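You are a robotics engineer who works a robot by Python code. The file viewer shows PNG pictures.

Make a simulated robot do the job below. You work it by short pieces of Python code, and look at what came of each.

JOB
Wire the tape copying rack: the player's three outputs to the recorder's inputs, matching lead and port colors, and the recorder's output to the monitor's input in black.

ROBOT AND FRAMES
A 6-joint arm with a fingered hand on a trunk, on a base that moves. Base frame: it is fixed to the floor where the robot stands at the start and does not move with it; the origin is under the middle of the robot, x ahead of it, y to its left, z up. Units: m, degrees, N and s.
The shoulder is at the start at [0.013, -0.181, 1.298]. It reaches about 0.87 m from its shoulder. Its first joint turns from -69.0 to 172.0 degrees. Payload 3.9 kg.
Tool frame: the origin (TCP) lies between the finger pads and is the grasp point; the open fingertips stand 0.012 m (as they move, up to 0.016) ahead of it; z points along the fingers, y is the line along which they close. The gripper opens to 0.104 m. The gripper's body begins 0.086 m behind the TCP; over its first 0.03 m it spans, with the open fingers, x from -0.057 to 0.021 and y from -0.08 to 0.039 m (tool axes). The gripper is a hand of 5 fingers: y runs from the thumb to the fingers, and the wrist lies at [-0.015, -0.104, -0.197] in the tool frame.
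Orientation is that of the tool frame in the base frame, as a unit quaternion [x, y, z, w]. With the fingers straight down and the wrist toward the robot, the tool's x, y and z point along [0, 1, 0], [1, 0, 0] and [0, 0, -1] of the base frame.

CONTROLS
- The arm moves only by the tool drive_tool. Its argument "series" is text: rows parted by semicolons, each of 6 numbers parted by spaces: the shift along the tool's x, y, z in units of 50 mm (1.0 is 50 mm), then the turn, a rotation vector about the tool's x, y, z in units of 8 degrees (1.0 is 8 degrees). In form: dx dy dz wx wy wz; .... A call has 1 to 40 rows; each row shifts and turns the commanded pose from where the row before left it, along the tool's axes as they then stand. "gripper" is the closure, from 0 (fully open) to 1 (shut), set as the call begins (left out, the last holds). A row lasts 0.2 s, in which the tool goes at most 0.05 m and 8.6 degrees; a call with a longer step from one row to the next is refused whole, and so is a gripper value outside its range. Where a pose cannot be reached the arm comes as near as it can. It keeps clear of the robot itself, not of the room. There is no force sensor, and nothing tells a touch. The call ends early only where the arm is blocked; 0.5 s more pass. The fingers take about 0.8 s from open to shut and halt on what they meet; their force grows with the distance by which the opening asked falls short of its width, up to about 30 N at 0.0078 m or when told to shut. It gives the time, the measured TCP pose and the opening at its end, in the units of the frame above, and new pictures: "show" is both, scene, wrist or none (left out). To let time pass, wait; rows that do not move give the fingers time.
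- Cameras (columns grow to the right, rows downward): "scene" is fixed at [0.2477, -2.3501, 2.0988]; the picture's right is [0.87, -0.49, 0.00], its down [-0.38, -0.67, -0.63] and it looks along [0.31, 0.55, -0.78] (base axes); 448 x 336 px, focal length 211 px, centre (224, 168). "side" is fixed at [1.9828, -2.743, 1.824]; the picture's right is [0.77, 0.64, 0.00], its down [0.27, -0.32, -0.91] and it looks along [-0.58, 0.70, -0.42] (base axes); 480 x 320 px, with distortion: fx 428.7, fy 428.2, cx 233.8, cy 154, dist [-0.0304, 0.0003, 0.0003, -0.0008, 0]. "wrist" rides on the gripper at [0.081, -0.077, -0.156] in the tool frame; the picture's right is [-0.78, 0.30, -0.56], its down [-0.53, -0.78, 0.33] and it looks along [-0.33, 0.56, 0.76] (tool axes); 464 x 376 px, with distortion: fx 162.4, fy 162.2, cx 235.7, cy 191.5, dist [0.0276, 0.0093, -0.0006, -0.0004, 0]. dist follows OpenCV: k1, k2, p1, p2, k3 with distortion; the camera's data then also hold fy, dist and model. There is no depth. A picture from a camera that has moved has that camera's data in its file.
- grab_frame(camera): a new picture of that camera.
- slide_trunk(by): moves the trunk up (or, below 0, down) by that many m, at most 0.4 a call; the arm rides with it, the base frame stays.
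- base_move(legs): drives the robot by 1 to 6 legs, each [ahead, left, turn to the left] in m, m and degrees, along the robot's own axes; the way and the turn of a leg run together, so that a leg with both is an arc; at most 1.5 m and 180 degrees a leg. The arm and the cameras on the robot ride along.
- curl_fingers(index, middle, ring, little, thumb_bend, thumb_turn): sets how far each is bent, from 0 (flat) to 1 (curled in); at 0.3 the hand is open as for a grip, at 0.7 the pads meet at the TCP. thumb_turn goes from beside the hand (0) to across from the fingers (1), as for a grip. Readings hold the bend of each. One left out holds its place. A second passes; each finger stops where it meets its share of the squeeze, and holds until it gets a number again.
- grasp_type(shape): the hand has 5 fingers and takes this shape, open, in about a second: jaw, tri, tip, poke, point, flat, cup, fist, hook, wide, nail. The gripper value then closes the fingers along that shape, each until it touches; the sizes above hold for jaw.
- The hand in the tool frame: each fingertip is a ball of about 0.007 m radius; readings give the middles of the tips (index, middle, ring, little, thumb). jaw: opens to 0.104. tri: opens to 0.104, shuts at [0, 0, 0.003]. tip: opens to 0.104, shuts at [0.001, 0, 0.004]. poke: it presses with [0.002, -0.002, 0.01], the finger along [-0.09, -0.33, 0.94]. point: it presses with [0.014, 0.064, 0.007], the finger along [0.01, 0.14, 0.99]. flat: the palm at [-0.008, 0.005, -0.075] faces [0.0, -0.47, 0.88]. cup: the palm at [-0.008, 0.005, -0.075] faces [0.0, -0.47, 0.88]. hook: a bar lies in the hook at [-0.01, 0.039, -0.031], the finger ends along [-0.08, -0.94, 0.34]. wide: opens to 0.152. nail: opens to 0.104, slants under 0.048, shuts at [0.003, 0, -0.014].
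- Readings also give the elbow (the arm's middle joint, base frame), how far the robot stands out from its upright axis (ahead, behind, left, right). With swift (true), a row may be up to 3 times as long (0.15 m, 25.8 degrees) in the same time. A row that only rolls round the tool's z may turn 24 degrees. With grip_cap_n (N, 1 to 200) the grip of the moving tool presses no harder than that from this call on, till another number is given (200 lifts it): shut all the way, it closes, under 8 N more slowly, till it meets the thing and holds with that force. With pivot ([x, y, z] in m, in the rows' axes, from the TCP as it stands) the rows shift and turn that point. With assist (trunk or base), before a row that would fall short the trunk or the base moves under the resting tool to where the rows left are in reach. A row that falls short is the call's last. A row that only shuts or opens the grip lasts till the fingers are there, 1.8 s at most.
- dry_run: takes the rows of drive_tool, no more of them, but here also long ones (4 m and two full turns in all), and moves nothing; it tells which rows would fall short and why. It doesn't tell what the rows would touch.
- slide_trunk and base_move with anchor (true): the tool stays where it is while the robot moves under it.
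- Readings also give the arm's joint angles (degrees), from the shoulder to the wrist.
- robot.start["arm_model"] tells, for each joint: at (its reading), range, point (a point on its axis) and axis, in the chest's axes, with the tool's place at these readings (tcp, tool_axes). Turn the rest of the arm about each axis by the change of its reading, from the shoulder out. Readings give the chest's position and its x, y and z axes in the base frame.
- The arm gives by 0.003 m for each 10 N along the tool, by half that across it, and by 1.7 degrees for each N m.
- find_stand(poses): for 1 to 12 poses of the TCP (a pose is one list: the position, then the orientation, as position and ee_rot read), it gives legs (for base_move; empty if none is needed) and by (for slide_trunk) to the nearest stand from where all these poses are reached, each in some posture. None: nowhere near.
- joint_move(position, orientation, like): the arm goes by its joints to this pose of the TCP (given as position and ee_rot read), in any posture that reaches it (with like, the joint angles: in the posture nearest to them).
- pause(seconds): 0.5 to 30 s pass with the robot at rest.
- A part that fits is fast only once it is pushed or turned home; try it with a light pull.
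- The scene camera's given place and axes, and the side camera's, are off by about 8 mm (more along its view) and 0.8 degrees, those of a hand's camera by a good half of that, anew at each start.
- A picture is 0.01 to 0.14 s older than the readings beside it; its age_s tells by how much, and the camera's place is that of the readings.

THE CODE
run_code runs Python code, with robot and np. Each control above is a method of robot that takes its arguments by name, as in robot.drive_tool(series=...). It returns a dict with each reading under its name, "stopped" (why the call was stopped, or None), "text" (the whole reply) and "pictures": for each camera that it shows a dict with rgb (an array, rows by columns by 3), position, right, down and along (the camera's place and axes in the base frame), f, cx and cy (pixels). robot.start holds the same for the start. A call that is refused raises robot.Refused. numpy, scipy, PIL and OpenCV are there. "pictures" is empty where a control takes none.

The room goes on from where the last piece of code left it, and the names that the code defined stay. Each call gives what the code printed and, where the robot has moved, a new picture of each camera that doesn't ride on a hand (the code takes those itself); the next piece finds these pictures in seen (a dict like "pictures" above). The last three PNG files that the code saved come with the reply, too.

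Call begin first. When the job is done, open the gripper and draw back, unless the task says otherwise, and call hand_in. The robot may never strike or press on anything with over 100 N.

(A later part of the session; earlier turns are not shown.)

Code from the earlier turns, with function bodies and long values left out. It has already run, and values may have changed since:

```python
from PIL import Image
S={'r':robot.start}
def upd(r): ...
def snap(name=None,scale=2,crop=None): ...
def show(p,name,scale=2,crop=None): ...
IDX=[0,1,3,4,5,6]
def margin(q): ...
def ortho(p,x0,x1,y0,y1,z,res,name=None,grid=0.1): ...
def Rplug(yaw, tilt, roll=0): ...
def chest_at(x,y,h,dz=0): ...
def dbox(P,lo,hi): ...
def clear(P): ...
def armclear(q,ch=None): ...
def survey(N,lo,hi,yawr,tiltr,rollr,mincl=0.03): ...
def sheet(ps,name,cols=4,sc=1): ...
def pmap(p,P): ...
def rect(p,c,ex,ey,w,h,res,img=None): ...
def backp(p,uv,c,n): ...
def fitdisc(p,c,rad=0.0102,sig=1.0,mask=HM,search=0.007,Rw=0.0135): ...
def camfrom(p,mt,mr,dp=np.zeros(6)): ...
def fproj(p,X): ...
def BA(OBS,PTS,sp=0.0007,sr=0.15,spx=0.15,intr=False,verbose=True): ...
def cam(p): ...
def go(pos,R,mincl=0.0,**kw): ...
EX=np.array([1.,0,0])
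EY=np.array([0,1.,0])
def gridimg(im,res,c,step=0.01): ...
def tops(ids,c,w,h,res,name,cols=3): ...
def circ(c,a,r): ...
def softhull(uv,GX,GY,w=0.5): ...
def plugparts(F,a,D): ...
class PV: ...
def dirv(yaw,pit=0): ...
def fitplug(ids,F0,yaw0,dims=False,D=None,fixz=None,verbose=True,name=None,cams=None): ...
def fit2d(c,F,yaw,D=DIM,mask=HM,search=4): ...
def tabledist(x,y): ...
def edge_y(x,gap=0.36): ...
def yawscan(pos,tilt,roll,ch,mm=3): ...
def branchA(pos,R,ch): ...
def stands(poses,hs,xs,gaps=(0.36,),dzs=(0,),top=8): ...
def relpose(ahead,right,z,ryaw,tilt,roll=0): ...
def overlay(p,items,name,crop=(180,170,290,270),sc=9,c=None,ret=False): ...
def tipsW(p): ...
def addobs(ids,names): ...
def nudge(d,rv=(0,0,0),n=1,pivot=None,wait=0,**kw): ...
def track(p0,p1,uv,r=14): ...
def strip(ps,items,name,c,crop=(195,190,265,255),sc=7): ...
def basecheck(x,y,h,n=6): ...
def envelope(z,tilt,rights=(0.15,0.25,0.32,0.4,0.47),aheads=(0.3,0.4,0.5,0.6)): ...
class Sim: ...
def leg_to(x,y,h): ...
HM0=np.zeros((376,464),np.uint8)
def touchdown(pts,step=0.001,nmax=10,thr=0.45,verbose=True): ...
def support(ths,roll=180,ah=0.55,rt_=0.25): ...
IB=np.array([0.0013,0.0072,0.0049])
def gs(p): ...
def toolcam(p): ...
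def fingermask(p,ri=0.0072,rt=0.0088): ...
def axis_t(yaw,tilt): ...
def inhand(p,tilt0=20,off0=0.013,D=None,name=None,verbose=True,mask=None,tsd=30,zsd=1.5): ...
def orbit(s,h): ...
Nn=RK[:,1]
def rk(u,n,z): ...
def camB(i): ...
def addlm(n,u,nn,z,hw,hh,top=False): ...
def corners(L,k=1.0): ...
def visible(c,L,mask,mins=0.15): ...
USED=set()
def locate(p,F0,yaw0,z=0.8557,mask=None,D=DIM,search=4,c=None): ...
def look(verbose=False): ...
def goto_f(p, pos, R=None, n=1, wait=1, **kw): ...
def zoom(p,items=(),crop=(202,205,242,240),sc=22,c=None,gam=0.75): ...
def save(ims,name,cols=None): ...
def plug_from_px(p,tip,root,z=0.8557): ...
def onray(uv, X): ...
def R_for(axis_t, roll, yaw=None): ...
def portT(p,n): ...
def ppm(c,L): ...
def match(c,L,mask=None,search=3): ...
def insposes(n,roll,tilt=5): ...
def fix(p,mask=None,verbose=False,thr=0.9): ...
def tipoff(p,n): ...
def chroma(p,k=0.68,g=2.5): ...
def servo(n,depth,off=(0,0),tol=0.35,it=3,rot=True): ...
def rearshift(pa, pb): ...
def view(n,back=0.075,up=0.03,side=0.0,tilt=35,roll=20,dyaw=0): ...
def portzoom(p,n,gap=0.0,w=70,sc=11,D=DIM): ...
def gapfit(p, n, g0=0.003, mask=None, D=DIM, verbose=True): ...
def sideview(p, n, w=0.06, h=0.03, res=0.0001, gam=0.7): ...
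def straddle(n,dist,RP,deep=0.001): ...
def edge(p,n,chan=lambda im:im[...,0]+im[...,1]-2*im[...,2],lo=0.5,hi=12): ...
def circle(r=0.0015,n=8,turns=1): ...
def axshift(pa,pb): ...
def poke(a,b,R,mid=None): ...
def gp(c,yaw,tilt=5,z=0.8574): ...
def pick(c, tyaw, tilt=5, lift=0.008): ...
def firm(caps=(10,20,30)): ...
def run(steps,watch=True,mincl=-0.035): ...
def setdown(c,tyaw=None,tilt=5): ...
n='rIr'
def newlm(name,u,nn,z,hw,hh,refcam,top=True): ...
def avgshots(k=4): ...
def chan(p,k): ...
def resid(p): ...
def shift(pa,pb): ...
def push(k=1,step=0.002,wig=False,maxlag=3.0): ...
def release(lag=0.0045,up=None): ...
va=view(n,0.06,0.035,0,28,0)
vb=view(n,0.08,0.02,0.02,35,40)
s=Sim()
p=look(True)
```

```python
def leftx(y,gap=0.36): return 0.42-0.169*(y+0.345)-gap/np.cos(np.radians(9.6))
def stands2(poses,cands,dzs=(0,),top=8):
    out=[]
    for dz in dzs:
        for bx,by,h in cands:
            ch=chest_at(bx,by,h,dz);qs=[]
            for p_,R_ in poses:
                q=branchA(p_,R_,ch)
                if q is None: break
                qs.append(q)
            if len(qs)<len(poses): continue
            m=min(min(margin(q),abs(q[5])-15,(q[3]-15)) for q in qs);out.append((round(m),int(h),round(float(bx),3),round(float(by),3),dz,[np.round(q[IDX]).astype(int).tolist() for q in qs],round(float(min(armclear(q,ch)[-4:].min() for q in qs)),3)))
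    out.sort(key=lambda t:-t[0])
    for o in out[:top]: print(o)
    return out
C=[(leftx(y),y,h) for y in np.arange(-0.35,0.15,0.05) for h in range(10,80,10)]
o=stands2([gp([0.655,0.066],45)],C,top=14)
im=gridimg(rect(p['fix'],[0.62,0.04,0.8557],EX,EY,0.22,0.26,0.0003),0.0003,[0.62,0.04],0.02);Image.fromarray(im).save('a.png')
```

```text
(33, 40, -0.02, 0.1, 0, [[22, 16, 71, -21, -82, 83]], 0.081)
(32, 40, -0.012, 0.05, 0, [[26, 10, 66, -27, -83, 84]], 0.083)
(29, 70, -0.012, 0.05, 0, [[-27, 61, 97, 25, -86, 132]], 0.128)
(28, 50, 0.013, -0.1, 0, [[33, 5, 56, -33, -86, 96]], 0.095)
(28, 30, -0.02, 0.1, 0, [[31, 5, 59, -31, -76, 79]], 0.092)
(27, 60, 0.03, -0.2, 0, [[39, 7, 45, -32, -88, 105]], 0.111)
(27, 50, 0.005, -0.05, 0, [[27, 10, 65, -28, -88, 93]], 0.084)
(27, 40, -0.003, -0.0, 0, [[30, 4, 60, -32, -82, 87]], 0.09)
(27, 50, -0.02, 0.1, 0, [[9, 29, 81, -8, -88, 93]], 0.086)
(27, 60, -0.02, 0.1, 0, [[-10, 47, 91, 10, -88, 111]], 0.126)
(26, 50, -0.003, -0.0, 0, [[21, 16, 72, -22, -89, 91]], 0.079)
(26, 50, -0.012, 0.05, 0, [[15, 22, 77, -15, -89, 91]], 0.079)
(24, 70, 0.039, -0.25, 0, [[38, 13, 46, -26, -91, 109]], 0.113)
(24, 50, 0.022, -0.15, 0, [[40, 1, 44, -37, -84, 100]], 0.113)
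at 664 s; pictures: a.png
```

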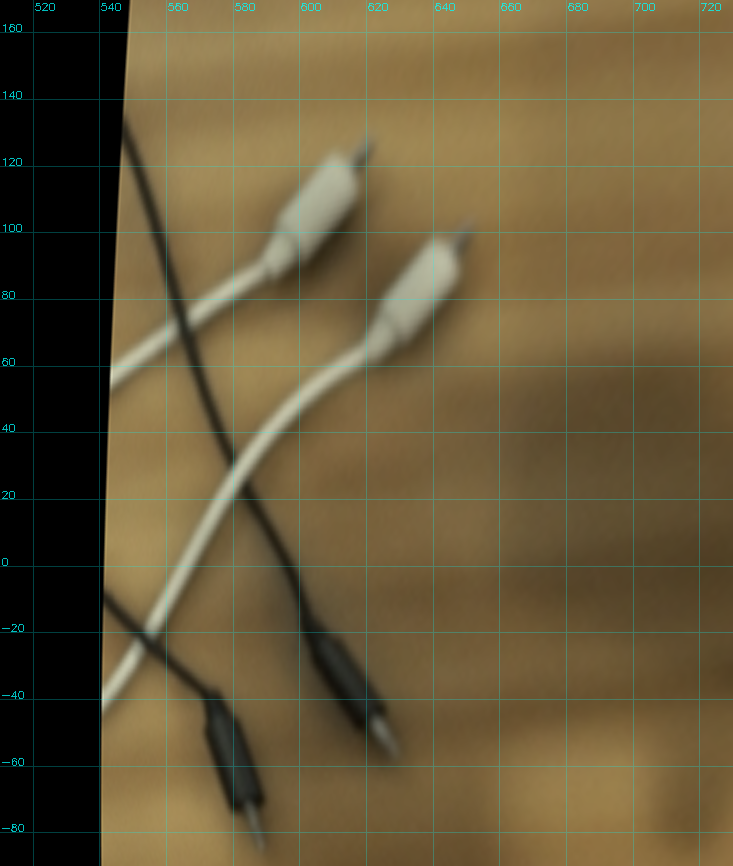

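```python
upd(robot.grasp_type(shape='poke'))
s=Sim();s.arm(*gp([0.745,-0.158],100,5,z=1.0)).base(0.23,-0.685,85).base(0.055,-0.475,70).base(0.018,-0.15,56)
print([round(tabledist(*(np.array(a)*(1-t)+np.array(b)*t)),3) for a,b in [((0.496,-0.691),(0.23,-0.685)),((0.23,-0.685),(0.055,-0.475)),((0.055,-0.475),(0.018,-0.15))] for t in (0.25,0.5,0.75)])
```

```text
arm m 5 cl 0.08 [  28    1   93  -39 -110   74] tcp [ 0.745 -0.159  0.985] base [  0.496  -0.691 100.   ] gap 0.354 ahead/right [0.48 0.34]
base m 5 cl 0.095 [  28    1   93  -39 -110   74] tcp [ 0.609 -0.235  0.985] base [ 0.23  -0.685 85.   ] gap 0.389 ahead/right [0.48 0.34]
base m 5 cl 0.105 [  28    1   93  -39 -110   74] tcp [ 0.537 -0.138  0.985] base [ 0.055 -0.475 70.   ] gap 0.387 ahead/right [0.48 0.34]
base m 5 cl 0.105 [  28    1   93  -39 -110   74] tcp [0.567 0.06  0.985] base [ 0.018 -0.15  56.   ] gap 0.364 ahead/right [0.48 0.34]
[0.345, 0.348, 0.363, 0.371, 0.364, 0.369, 0.377, 0.373, 0.368]
at 666 s; pictures: scene, side
```

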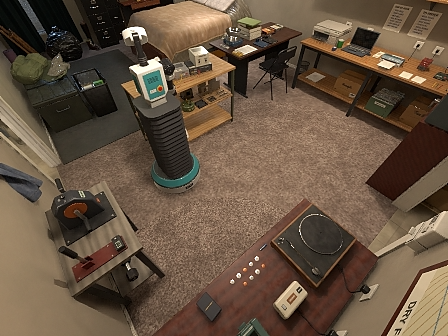

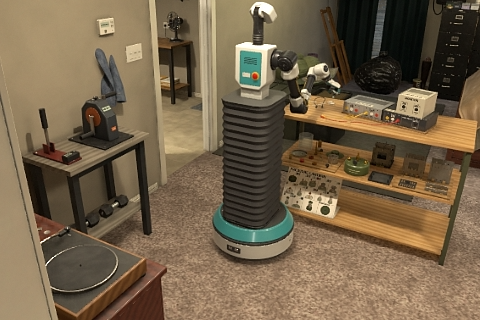

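```python
s=Sim();s.base(0.38,-0.74,95).base(0.22,-0.695,85).base(0.05,-0.48,70).base(0.018,-0.15,56)
R=Rplug(56,5);s.arm(np.array([0.61,0.04,0.91])-R@IB,R)
ps=run(s.steps,watch=False)
p=look(True);show(p,'b',2)
im=gridimg(rect(p['fix'],[0.62,0.09,0.8557],EX,EY,0.16,0.14,0.0002),0.0002,[0.62,0.09],0.01);Image.fromarray(im).save('a.png')
```

```text
base m 15 cl 0.093 [  20    7  109  -20 -100   45] tcp [ 0.673 -0.231  0.987] base [ 0.38 -0.74 95.  ] gap 0.397 ahead/right [0.48 0.34]
base m 15 cl 0.115 [  20    7  109  -20 -100   45] tcp [ 0.597 -0.245  0.987] base [ 0.22  -0.695 85.   ] gap 0.403 ahead/right [0.48 0.34]
base m 15 cl 0.115 [  20    7  109  -20 -100   45] tcp [ 0.531 -0.143  0.987] base [ 0.05 -0.48 70.  ] gap 0.394 ahead/right [0.48 0.34]
base m 15 cl 0.11 [  20    7  109  -20 -100   45] tcp [0.566 0.061 0.987] base [ 0.018 -0.15  56.   ] gap 0.364 ahead/right [0.48 0.34]
arm m 15 cl 0.035 [  23    6   85  -32 -100   82] tcp [0.603 0.043 0.915] base [ 0.018 -0.15  56.   ] gap 0.364 ahead/right [0.49 0.38]
base 667.8 [0.6728, -0.2324, 0.9873] [0.3815, -0.7397, 94.7] gap 4.8 [  20    7    0  109  -20 -100   45]
base 669.7 [0.5923, -0.2434, 0.9864] [0.2201, -0.6933, 85.3] gap 4.8 [  20    7    0  109  -20 -100   45]
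base 672.3 [0.53, -0.1461, 0.9866] [0.0514, -0.4803, 69.8] gap 4.8 [  20    7    0  109  -20 -100   45]
base 675.3 [0.5624, 0.0619, 0.9859] [0.0188, -0.1511, 56.1] gap 4.8 [  20    7    0  109  -20 -100   45]
arm 678.0 [0.6026, 0.0428, 0.9141] [0.0188, -0.1512, 56.1] gap 4.8 [  24    6    0   86  -32 -101   81]
fix 264 5 dp [-0.3 -0.4 -0.2] [ 0.01  0.05 -0.04] med px 0.04
at 679 s; pictures: scene, side, b.png, a.png
```

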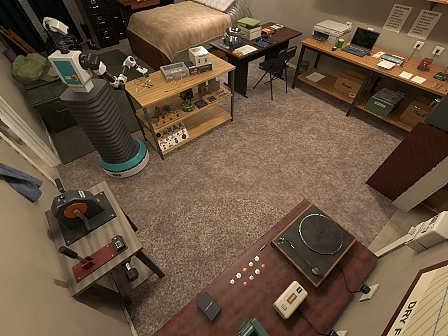

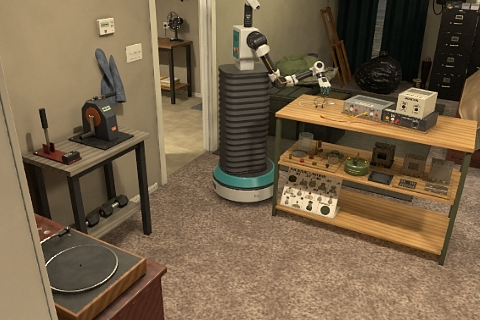

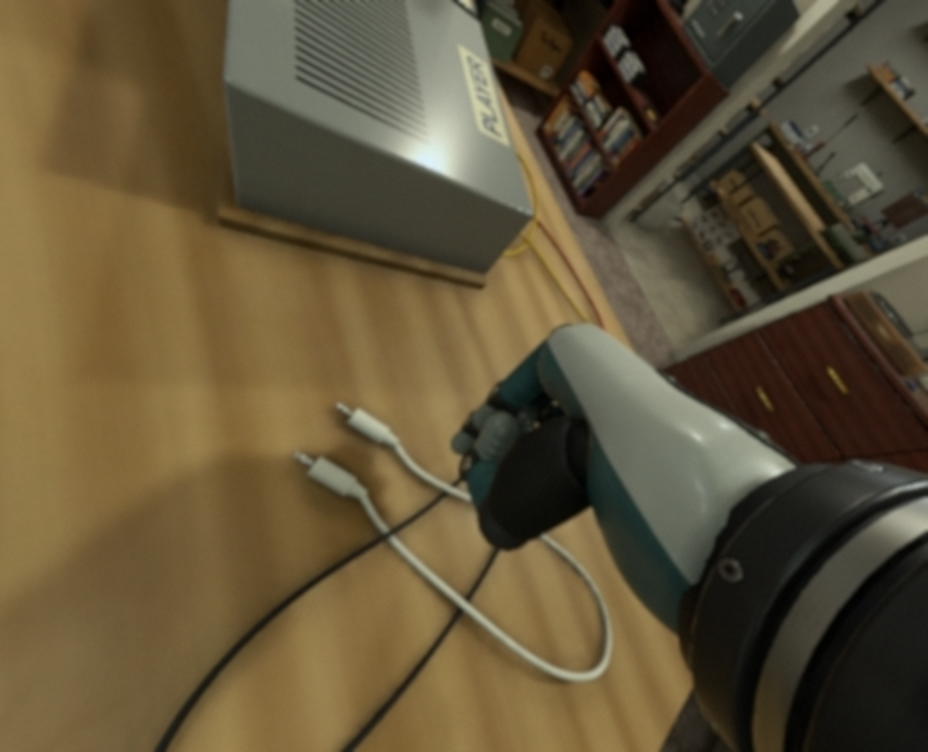

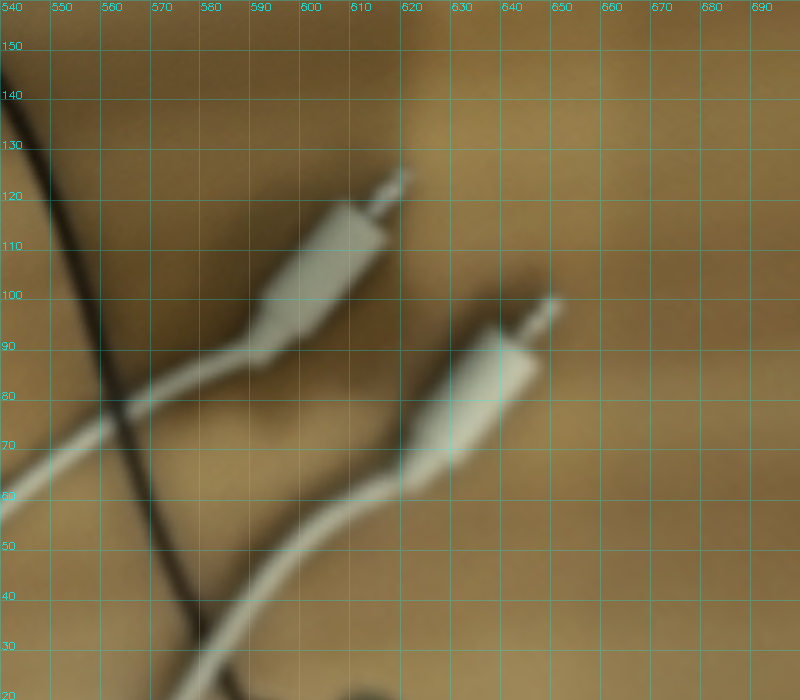

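```python
ps=poke([0.6175,0.090],[0.644,0.067],R)
upd(robot.grasp_type(shape='nail'))
upd(robot.drive_tool(series='0 0 0 0 0 0',gripper=0.78,grip_cap_n=5))
go(*gp([0.645,0.045],50,z=0.89),-0.04)
p=look(True);show(p,'b',2)
im=gridimg(rect(p['fix'],[0.64,0.07,0.8557],EX,EY,0.16,0.14,0.0002),0.0002,[0.64,0.07],0.01);Image.fromarray(im).save('a.png')
```

```text
fix 265 5 dp [0.1 0.2 0.3] [-0.02 -0.12  0.02] med px 0.04
fix 268 3 dp [-0.6 -0.7  0.3] [ 0.01 -0.05 -0.04] med px 0.03
at 689 s; pictures: scene, side, b.png, a.png
```

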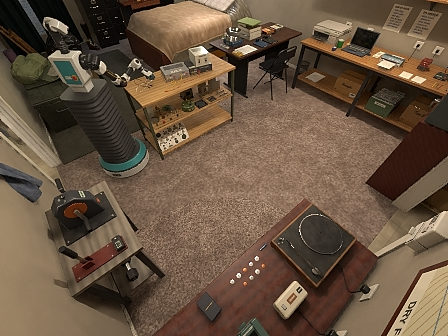

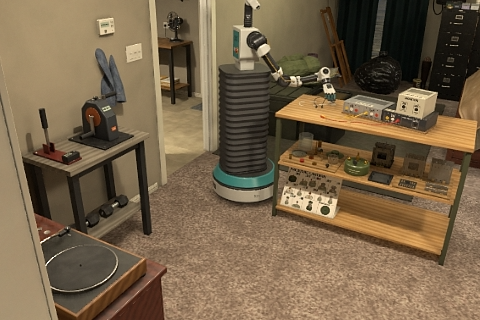

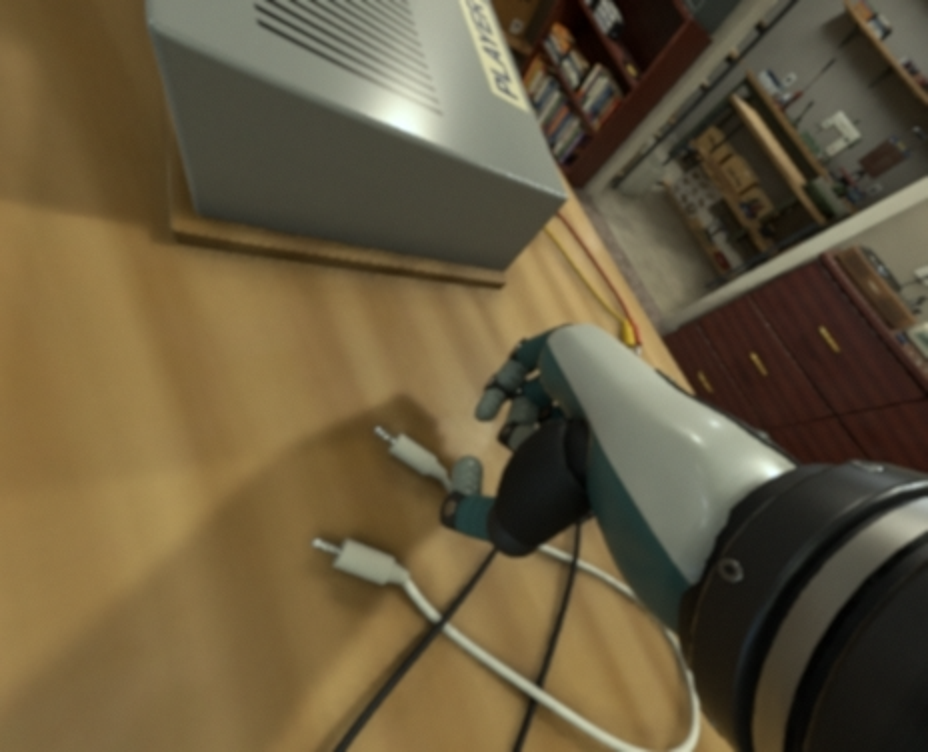

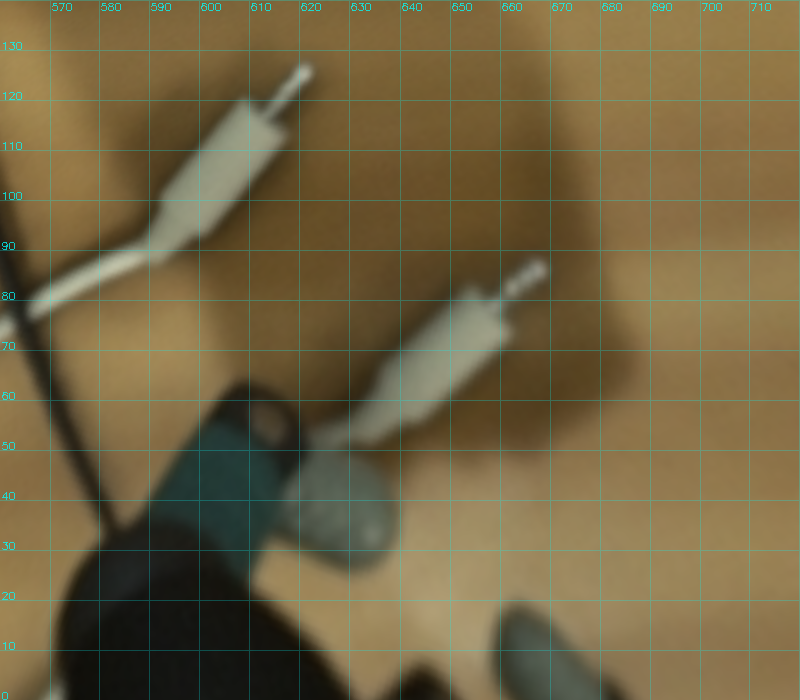

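```python
F,yw=locate(p,[0.6585,0.0778,0.8557],43,mask=np.maximum(HM0,fingermask(p)),search=0)
assert np.linalg.norm(F[:2]-[0.6585,0.0778])<0.002
ps=list(pick(F-dirv(np.radians(yw))*0.0155,yw,tilt=6))
ps.append(firm())
save([zoom(q,crop=(195,185,275,275),sc=5) for q in ps],'a',2)
```

```text
F [0.6585 0.078  0.8557] yaw 42.9 rms 4.8 frac 1.00
fix: only ['top0']
hover err [ 0.8 -0.2  0.5]
('gap 22.9', [0.0039, 0.0098, -0.0155], [0.0032, -0.0131, -0.0161])
('gap 23.1', [0.0045, 0.0104, -0.0141], [0.0035, -0.0126, -0.0154])
10 ('gap 21.3', [0.0036, 0.009, -0.0133], [0.002, -0.0121, -0.0158])
20 ('gap 21.3', [0.0036, 0.009, -0.0133], [0.002, -0.0121, -0.0158])
30 ('gap 18.6', [0.0037, 0.0077, -0.0137], [0.0022, -0.0106, -0.0165])
at 696 s; pictures: scene, side, a.png
```

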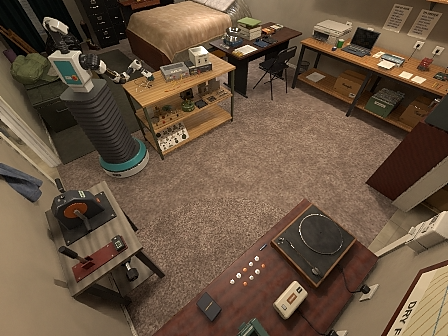

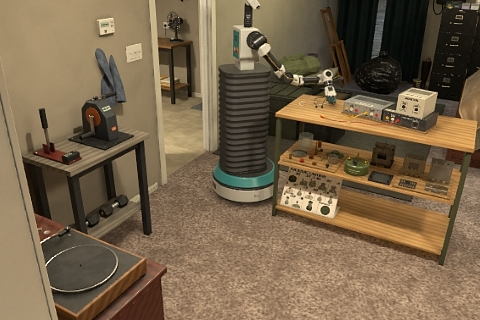

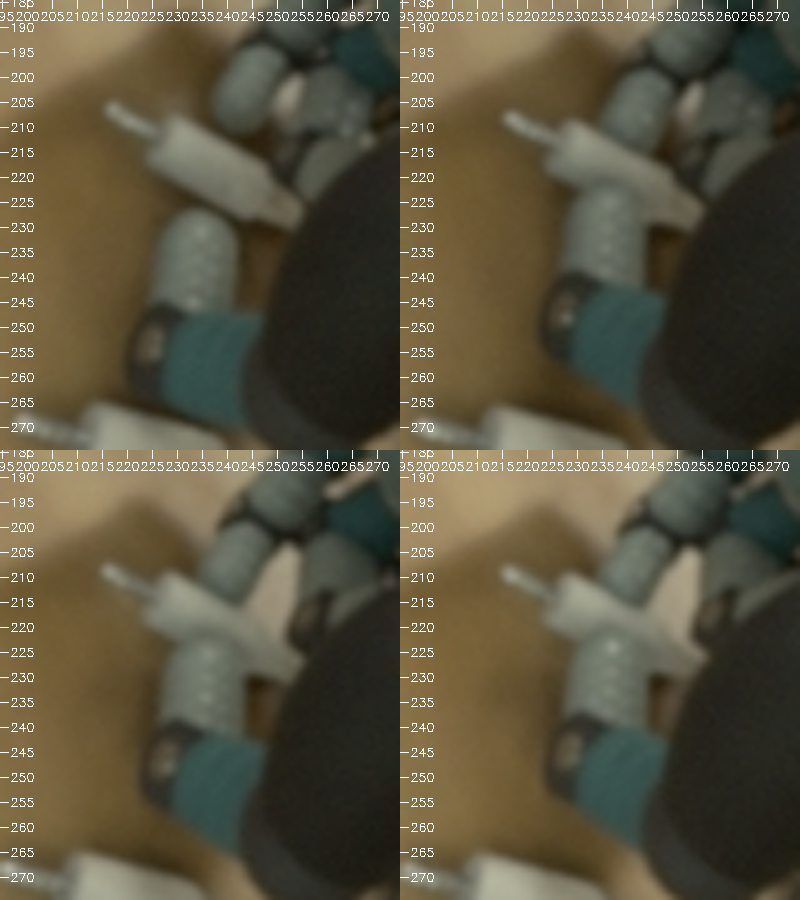

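```python
s=Sim()
s.arm(*gp([0.655,0.06],45,6,z=0.885)).arm(*gp([0.68,-0.03],50,6,z=0.90)).base(0.05,-0.34,62,True).arm(*gp([0.69,-0.13],62,6,z=0.91)).base(0.085,-0.53,72,True).base(0.22,-0.685,82,True).arm(*gp([0.74,-0.15],75,6,z=0.925)).base(0.36,-0.73,90,True).base(0.55,-0.71,92).base(0.73,-0.67,93)
o=stands(insposes('rIw',-25,6.5),range(80,125,5),np.arange(0.55,0.85,0.03),gaps=(0.35,),top=8)
```

```text
arm m 23 cl -0.028 [ 33   8  60 -31 -92  97] tcp [0.655 0.06  0.87 ] base [ 0.019 -0.151 56.1  ] gap 0.363 ahead/right [0.53 0.41]
arm m 21 cl -0.008 [ 21  20  78 -19 -94  89] tcp [ 0.68  -0.03   0.885] base [ 0.019 -0.151 56.1  ] gap 0.363 ahead/right [0.47 0.48]
anch m 21 cl 0.005 [ 43   7  45 -32 -88 100] tcp [ 0.68  -0.03   0.885] base [ 0.05 -0.34 62.  ] gap 0.364 ahead/right [0.57 0.41]
arm m 22 cl 0.006 [ 22  18  79 -19 -93  84] tcp [ 0.69  -0.13   0.895] base [ 0.05 -0.34 62.  ] gap 0.364 ahead/right [0.49 0.47]
anch m 22 cl 0.015 [ 43  11  46 -29 -86  96] tcp [ 0.69  -0.13   0.895] base [ 0.085 -0.53  72.   ] gap 0.383 ahead/right [0.57 0.45]
anchor FAIL at 0.9
(31, 120, 0.55, -0.678, 0, [[3, 51, 49, -9, -76, 114], [-21, 59, 71, 5, -84, 127]], 0.024)
(30, 110, 0.58, -0.673, 0, [[21, 37, 45, -29, -76, 106], [5, 41, 66, -20, -85, 109]], 0.024)
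(29, 100, 0.64, -0.663, 0, [[31, 21, 45, -45, -78, 104], [18, 23, 65, -40, -86, 101]], 0.024)
(29, 105, 0.61, -0.668, 0, [[27, 29, 46, -37, -77, 105], [12, 32, 66, -31, -86, 104]], 0.024)
(28, 95, 0.67, -0.658, 0, [[34, 13, 43, -52, -79, 103], [22, 14, 63, -49, -85, 99]], 0.024)
(28, 95, 0.7, -0.653, 0, [[32, 10, 48, -54, -82, 103], [21, 11, 66, -52, -87, 98]], 0.024)
(28, 115, 0.55, -0.678, 0, [[15, 44, 43, -20, -73, 109], [-5, 50, 65, -8, -83, 116]], 0.024)
(27, 100, 0.67, -0.658, 0, [[29, 19, 50, -46, -82, 103], [17, 20, 68, -43, -88, 100]], 0.024)
at 696 s; pictures: none, as the robot has not moved
```

```python
ps=run(s.steps[:5]);sheet(ps[1:],'a',2,1)
```

```text
arm 696.6 [0.6537, 0.0584, 0.8695] [0.0188, -0.1512, 56.1] gap 19.7 [ 33   8   0  62 -31 -93  97]
arm 698.8 [0.6815, -0.0307, 0.8862] [0.0188, -0.1512, 56.1] gap 19.7 [ 22  20   0  79 -19 -96  89]
base 703.1 [0.6821, -0.0318, 0.8866] [0.0514, -0.3388, 61.9] gap 19.1 [ 43   7   0  47 -32 -90  99]
off by 0.00304963725583484 0.4834379422506577 time: 704.6
position: [0.6884, -0.1285, 0.8973]
ee_rot: [0.856, 0.515, 0.042, -0.03]
gripper_width: 0.0048
shape: nail
bend: [0.75, 1.0, 1.0, 1.0, 0.5, 1.0]
fingertips: [[0.0037, 0.0077, -0.0137], [-0.0089, -0.0023, -0.0579], [-0.025, -0.0039, -0.0651], [-0.0376, -0.0055, -0.0713], [0.0015, -0.0114, -0.0167]]
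joint angles: [22.8, 17.9, 0.0, 80.3, -19.5, -93.7, 83.3]
elbow: [0.3756, -0.3304, 1.0191
arm 704.6 [0.6884, -0.1285, 0.8973] [0.0514, -0.3386, 61.9] gap 19.1 [ 23  18   0  80 -20 -94  83]
base 709.2 [0.6872, -0.1272, 0.8952] [0.0818, -0.5333, 72.2] gap 19.1 [ 44  11   0  46 -29 -87  95]
at 709 s; pictures: scene, side, a.png
```

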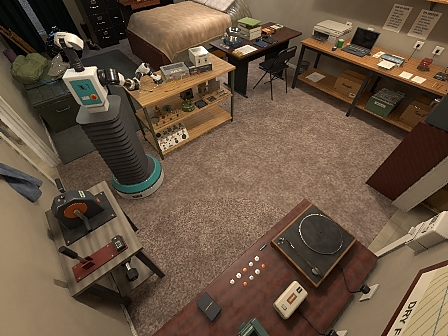

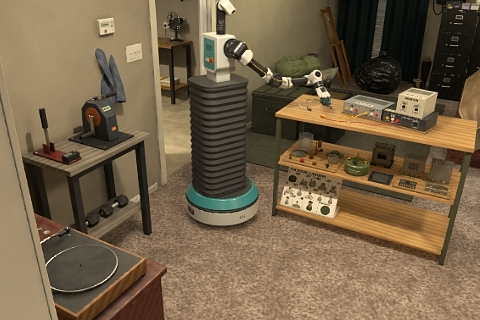

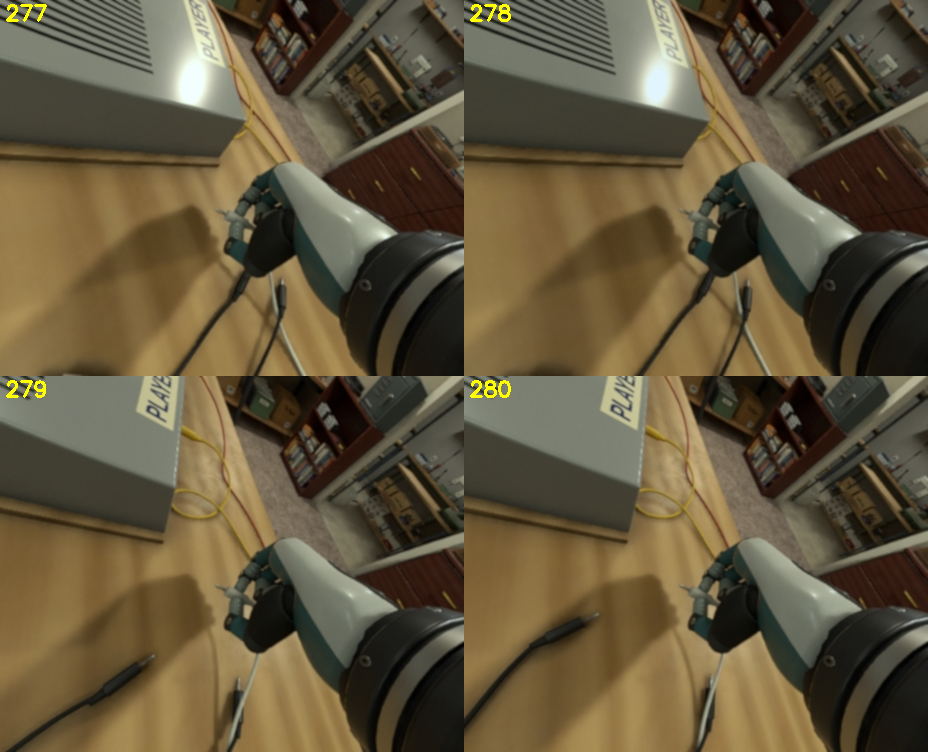

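```python
def sidezoom(name,crop=(270,70,450,140),sc=6):
    r=robot.grab_frame(camera='side');im=Image.fromarray(r['pictures']['side']['rgb']).crop(crop);im.resize((im.width*sc,im.height*sc),Image.BICUBIC).save(name+'.png')
sidezoom('c')
s=Sim();s.arm(*gp([0.68,-0.17],90,6,z=0.925)).base(0.22,-0.685,82,True).arm(*gp([0.68,-0.17],125,6,z=0.935))
if s.ok: ps=run(s.steps);sheet(ps,'a',2,1);ortho(cam(ps[-1]),0.3,1.0,-0.36,0.26,0.853,0.0008,'b',0.05);
```

```text
arm m 29 cl 0.016 [ 25  19  78 -15 -84  68] tcp [ 0.68 -0.17  0.91] base [ 0.082 -0.533 72.2  ] gap 0.387 ahead/right [0.53 0.46]
anch m 28 cl 0.03 [ 36   6  64 -30 -87  79] tcp [ 0.68 -0.17  0.91] base [ 0.22  -0.685 82.   ] gap 0.394 ahead/right [0.57 0.38]
arm m 30 cl 0.031 [ 28  13  80 -10 -77  46] tcp [ 0.68 -0.17  0.92] base [ 0.22  -0.685 82.   ] gap 0.394 ahead/right [0.57 0.38]
arm 710.8 [0.6806, -0.1715, 0.9115] [0.0818, -0.5333, 72.2] gap 18.5 [ 26  19   0  80 -14 -85  67]
base 715.9 [0.6799, -0.1709, 0.911] [0.2201, -0.6857, 81.6] gap 18.5 [ 36   6   0  65 -30 -88  79]
arm 717.7 [0.6791, -0.1707, 0.9194] [0.22, -0.6857, 81.6] gap 18.5 [ 28  12   0  81 -11 -78  46]
at 718 s; pictures: scene, side, c.png, a.png, b.png
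```

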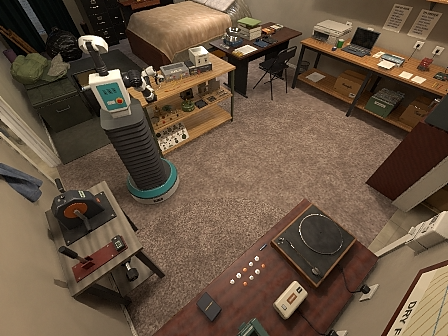

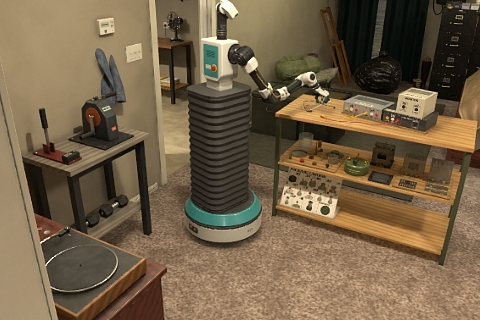

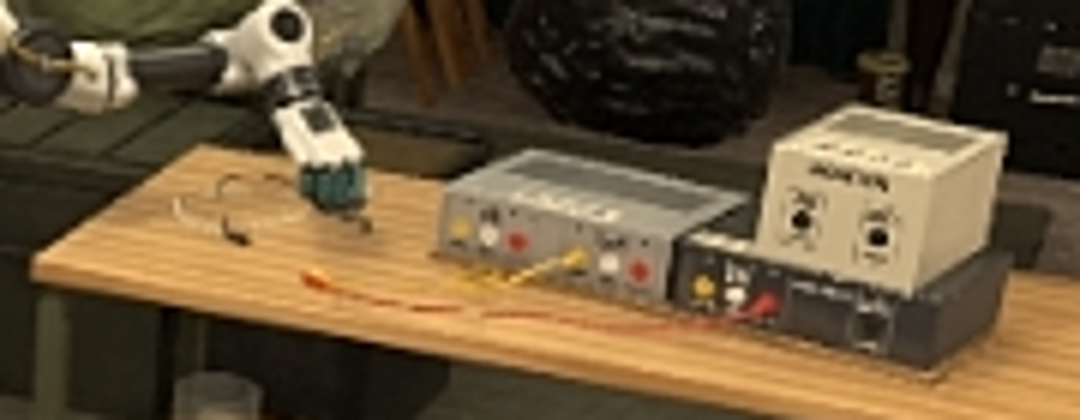

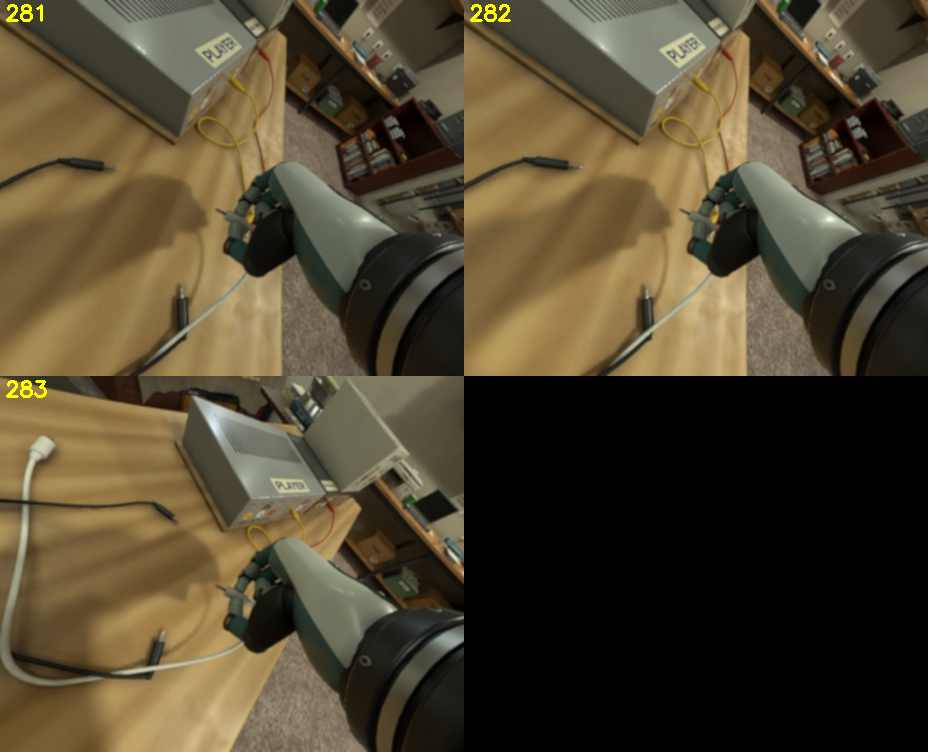

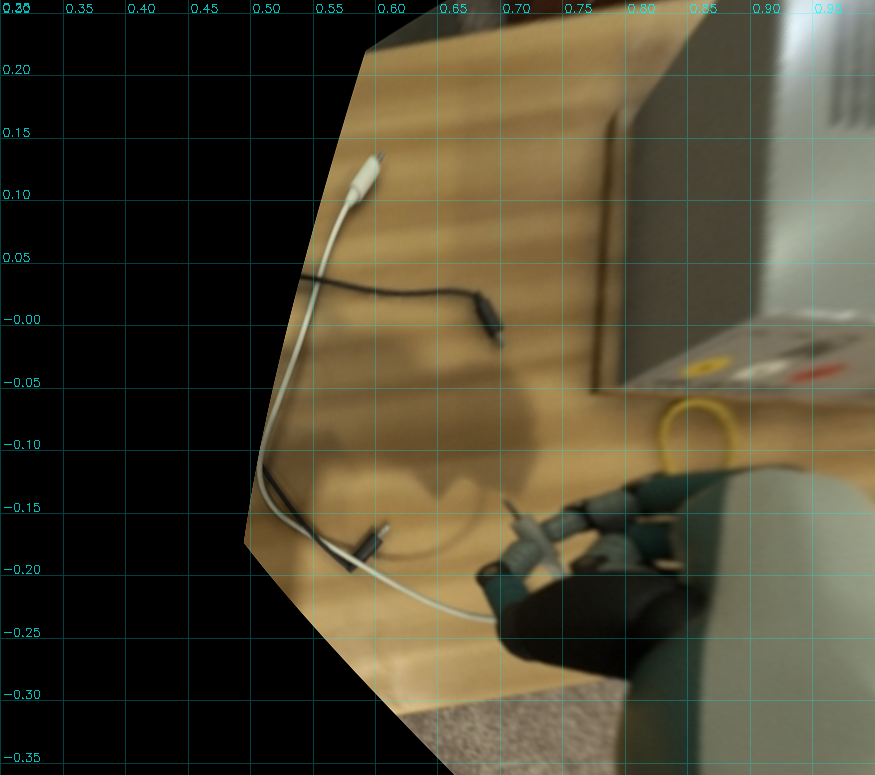

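```python
s=Sim();s.arm(*gp([0.72,-0.18],110,6,z=0.935)).base(0.36,-0.735,90,True).base(0.52,-0.715,92).arm(*gp([0.86,-0.17],150,6,z=0.945))
if s.ok: ps=run(s.steps);sheet(ps[-2:],'a',2,1);ortho(cam(ps[-1]),0.4,1.1,-0.36,0.26,0.853,0.0008,'b',0.05);sidezoom('c')
```

```text
arm m 35 cl 0.039 [ 31  14  73 -15 -79  58] tcp [ 0.72 -0.18  0.92] base [ 0.22  -0.686 81.6  ] gap 0.395 ahead/right [0.57 0.42]
anch m 28 cl 0.04 [ 29   5  78 -27 -87  67] tcp [ 0.72 -0.18  0.92] base [ 0.36  -0.735 90.   ] gap 0.395 ahead/right [0.55 0.36]
base m 28 cl 0.04 [ 29   5  78 -27 -87  67] tcp [ 0.861 -0.148  0.92 ] base [ 0.52  -0.715 92.   ] gap 0.381 ahead/right [0.55 0.36]
arm m 29 cl 0.041 [ 19  16  96   1 -81  34] tcp [ 0.86 -0.17  0.93] base [ 0.52  -0.715 92.   ] gap 0.381 ahead/right [0.53 0.36]
arm 719.8 [0.7189, -0.1803, 0.9214] [0.22, -0.6857, 81.6] gap 18.5 [ 31  14   0  75 -16 -81  58]
base 723.4 [0.7218, -0.1794, 0.9213] [0.3619, -0.7311, 90.2] gap 18.5 [ 29   6   0  80 -26 -88  66]
base 724.8 [0.8643, -0.152, 0.9211] [0.5206, -0.7144, 92.2] gap 18.5 [ 29   5   0  80 -27 -88  66]
arm 727.1 [0.8604, -0.1713, 0.931] [0.5211, -0.7145, 92.2] gap 18.5 [ 20  16   0  97   1 -82  33]
at 727 s; pictures: scene, side, a.png, b.png, c.png
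```

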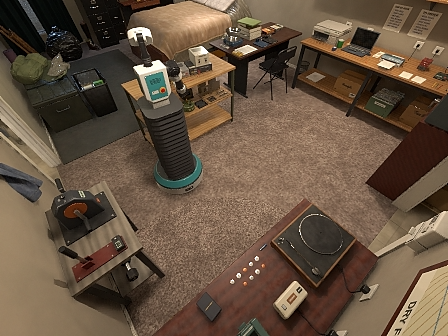

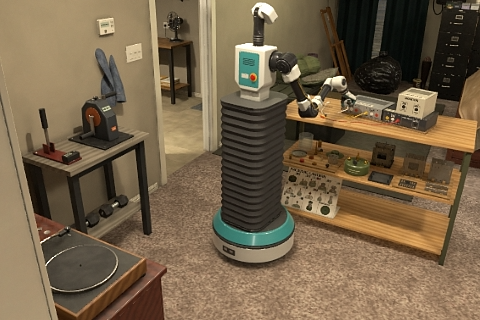

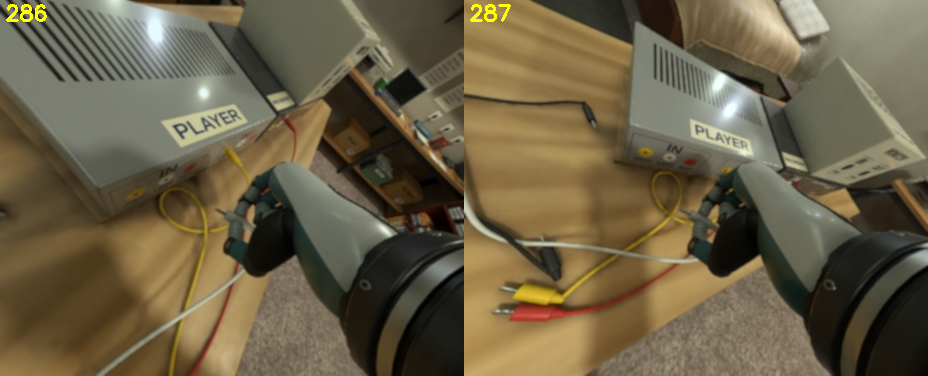

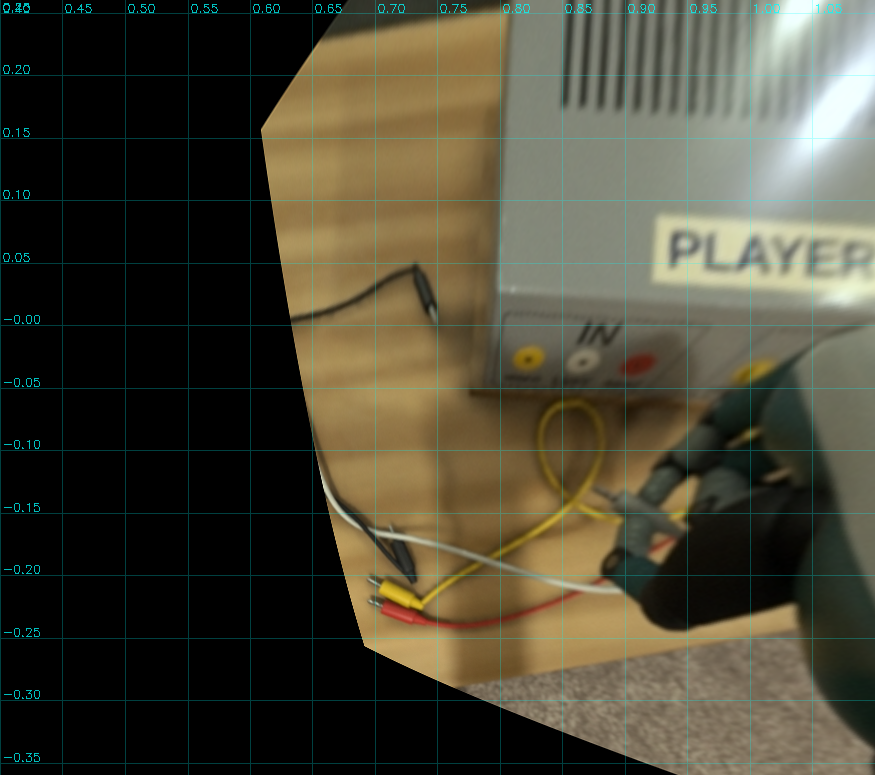

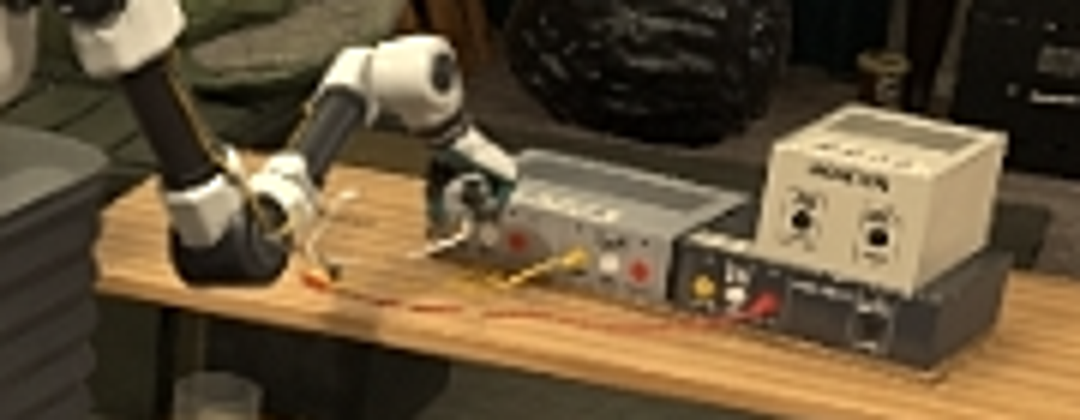

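```python
s=Sim();s.arm(*gp([0.84,-0.16],150,15,z=1.0)).arm(*gp([0.82,-0.14],150,25,z=1.07))
if s.ok: ps=run(s.steps);upd(robot.pause(seconds=1.5));p=snap();sheet(ps+[p],'a',2,1);show(p,'b',2);sidezoom('c',(270,40,450,140))
```

```text
arm m 29 cl 0.054 [ 21  19 103  10 -86  39] tcp [ 0.838 -0.159  0.985] base [ 0.521 -0.714 92.2  ] gap 0.381 ahead/right [0.54 0.34]
arm m 26 cl 0.075 [ 27  21 106  19 -89  46] tcp [ 0.816 -0.138  1.056] base [ 0.521 -0.714 92.2  ] gap 0.381 ahead/right [0.56 0.32]
arm 728.5 [0.8377, -0.1581, 0.9854] [0.5211, -0.7144, 92.2] gap 18.5 [ 22  18   0 104   9 -86  39]
arm 729.9 [0.8179, -0.1377, 1.0568] [0.5211, -0.7145, 92.2] gap 18.5 [ 28  21   0 106  18 -90  46]
at 732 s; pictures: scene, side, a.png, b.png, c.png
```

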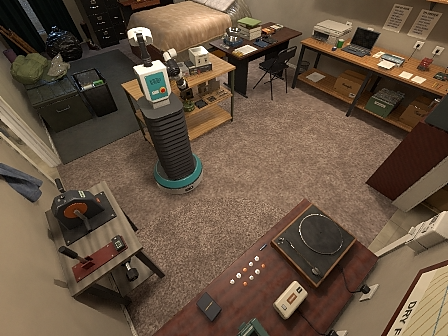

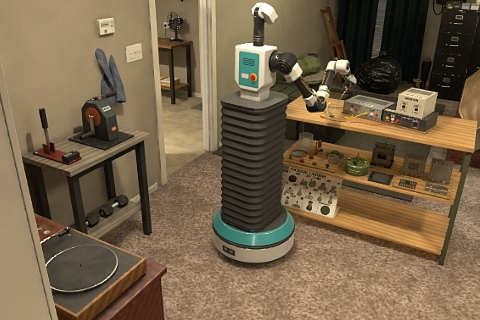

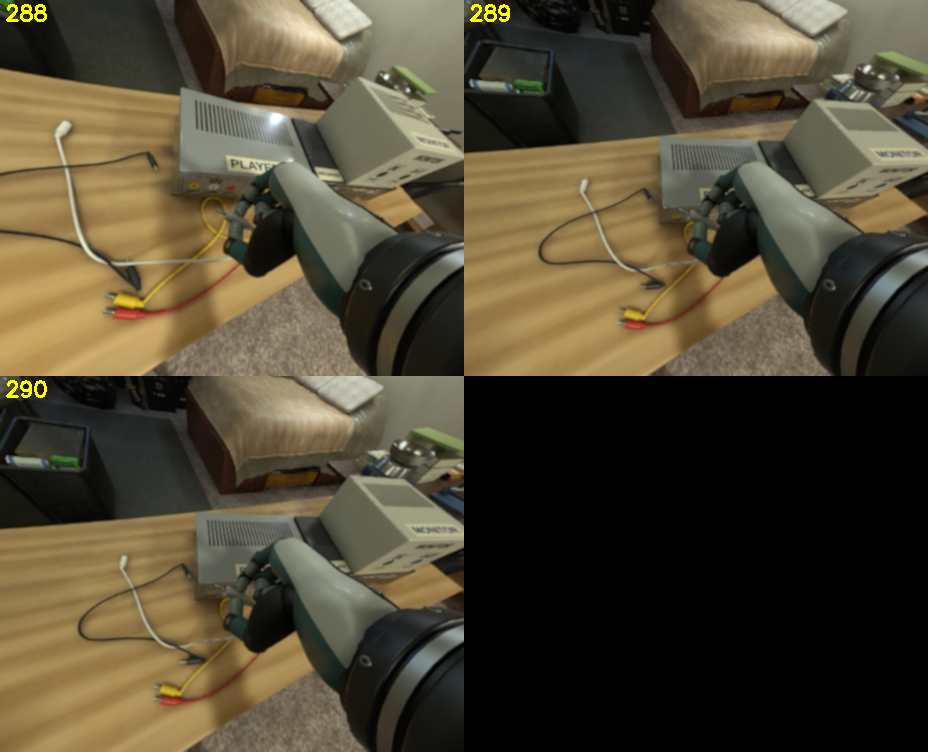

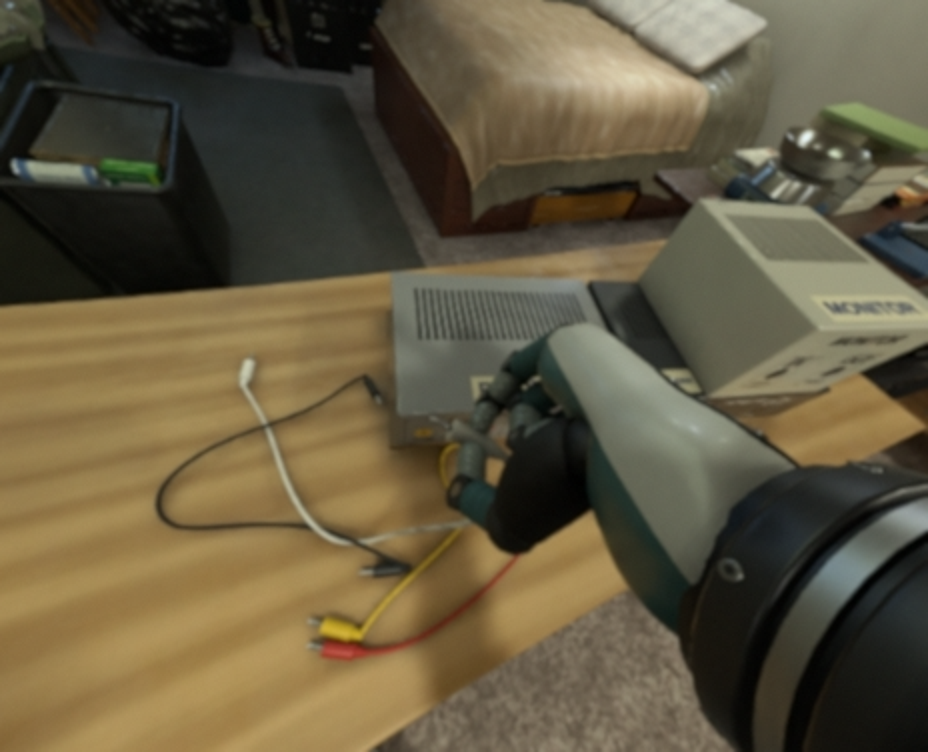

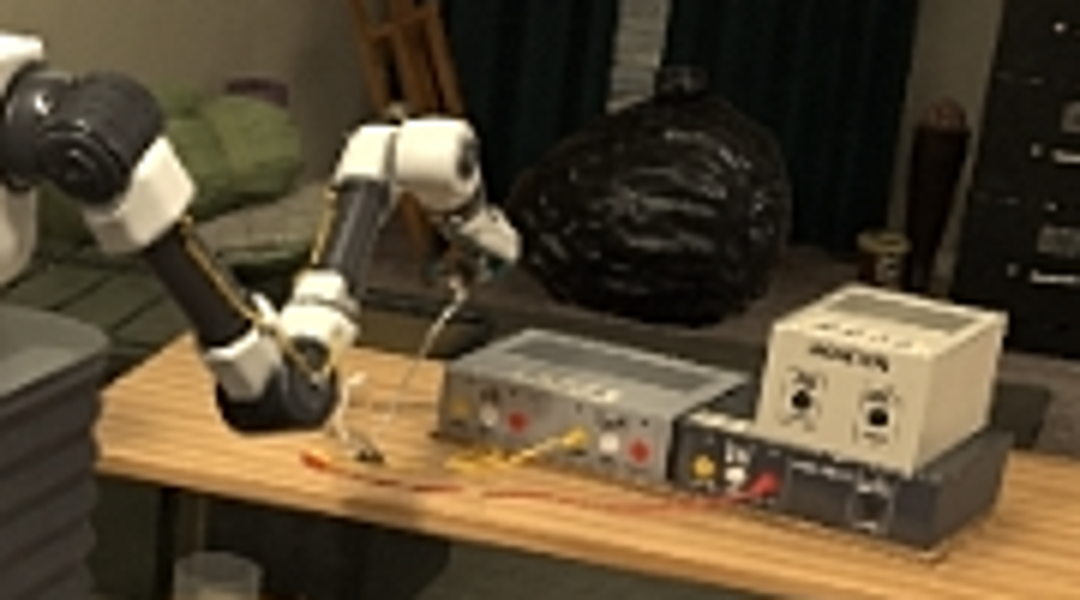

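```python
s=Sim();s.arm(*gp([0.76,-0.11],135,35,z=1.13)).arm(*gp([0.72,-0.09],125,50,z=1.21)).arm(*gp([0.70,-0.08],120,60,z=1.29)).arm(*gp([0.70,-0.08],115,70,z=1.36)).arm(*gp([0.70,-0.08],115,75,z=1.42))
print(S['r']['robot x, y, heading'])
```

```text
arm m 23 cl 0.106 [ 35   5 106  -3 -92  57] tcp [ 0.755 -0.105  1.117] base [ 0.521 -0.714 92.2  ] gap 0.381 ahead/right [0.6  0.26]
arm m 18 cl 0.152 [ 41  -5 106 -15 -88  68] tcp [ 0.714 -0.082  1.199] base [ 0.521 -0.714 92.2  ] gap 0.381 ahead/right [0.62 0.22]
arm m 12 cl 0.198 [ 49 -11 104 -22 -86  75] tcp [ 0.694 -0.07   1.281] base [ 0.521 -0.714 92.2  ] gap 0.381 ahead/right [0.64 0.2 ]
arm m 10 cl 0.216 [ 55 -13 103 -28 -83  81] tcp [ 0.695 -0.068  1.353] base [ 0.521 -0.714 92.2  ] gap 0.381 ahead/right [0.64 0.2 ]
arm m 10 cl 0.236 [ 61 -12 100 -27 -83  84] tcp [ 0.694 -0.068  1.414] base [ 0.521 -0.714 92.2  ] gap 0.381 ahead/right [0.64 0.2 ]
[0.5211, -0.7145, 92.2]
at 732 s; pictures: none, as the robot has not moved
```

```python
def sidecrop(crop=(280,20,420,135),sc=4):
    r=robot.grab_frame(camera='side');im=Image.fromarray(r['pictures']['side']['rgb']).crop(crop);return np.array(im.resize((im.width*sc,im.height*sc),Image.BICUBIC))
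LS=s.steps;ims=[];pp=[]
for k in range(3):
    pp+=run([(LS[k][0],LS[k][1],LS[k][2],dict(step=0.012))]);ims.append(sidecrop())
save(ims,'c',2);sheet(pp,'a',2,1)
```

```text
arm 734.3 [0.7549, -0.1053, 1.1161] [0.5211, -0.7145, 92.2] gap 18.0 [ 37   4   0 105  -4 -93  56]
arm 736.4 [0.713, -0.0816, 1.1994] [0.5211, -0.7145, 92.2] gap 18.0 [ 42  -6   0 106 -16 -88  68]
arm 739.4 [0.6944, -0.0717, 1.281] [0.5211, -0.7144, 92.2] gap 18.0 [ 50 -11   0 104 -22 -87  74]
at 740 s; pictures: scene, side, c.png, a.png
```

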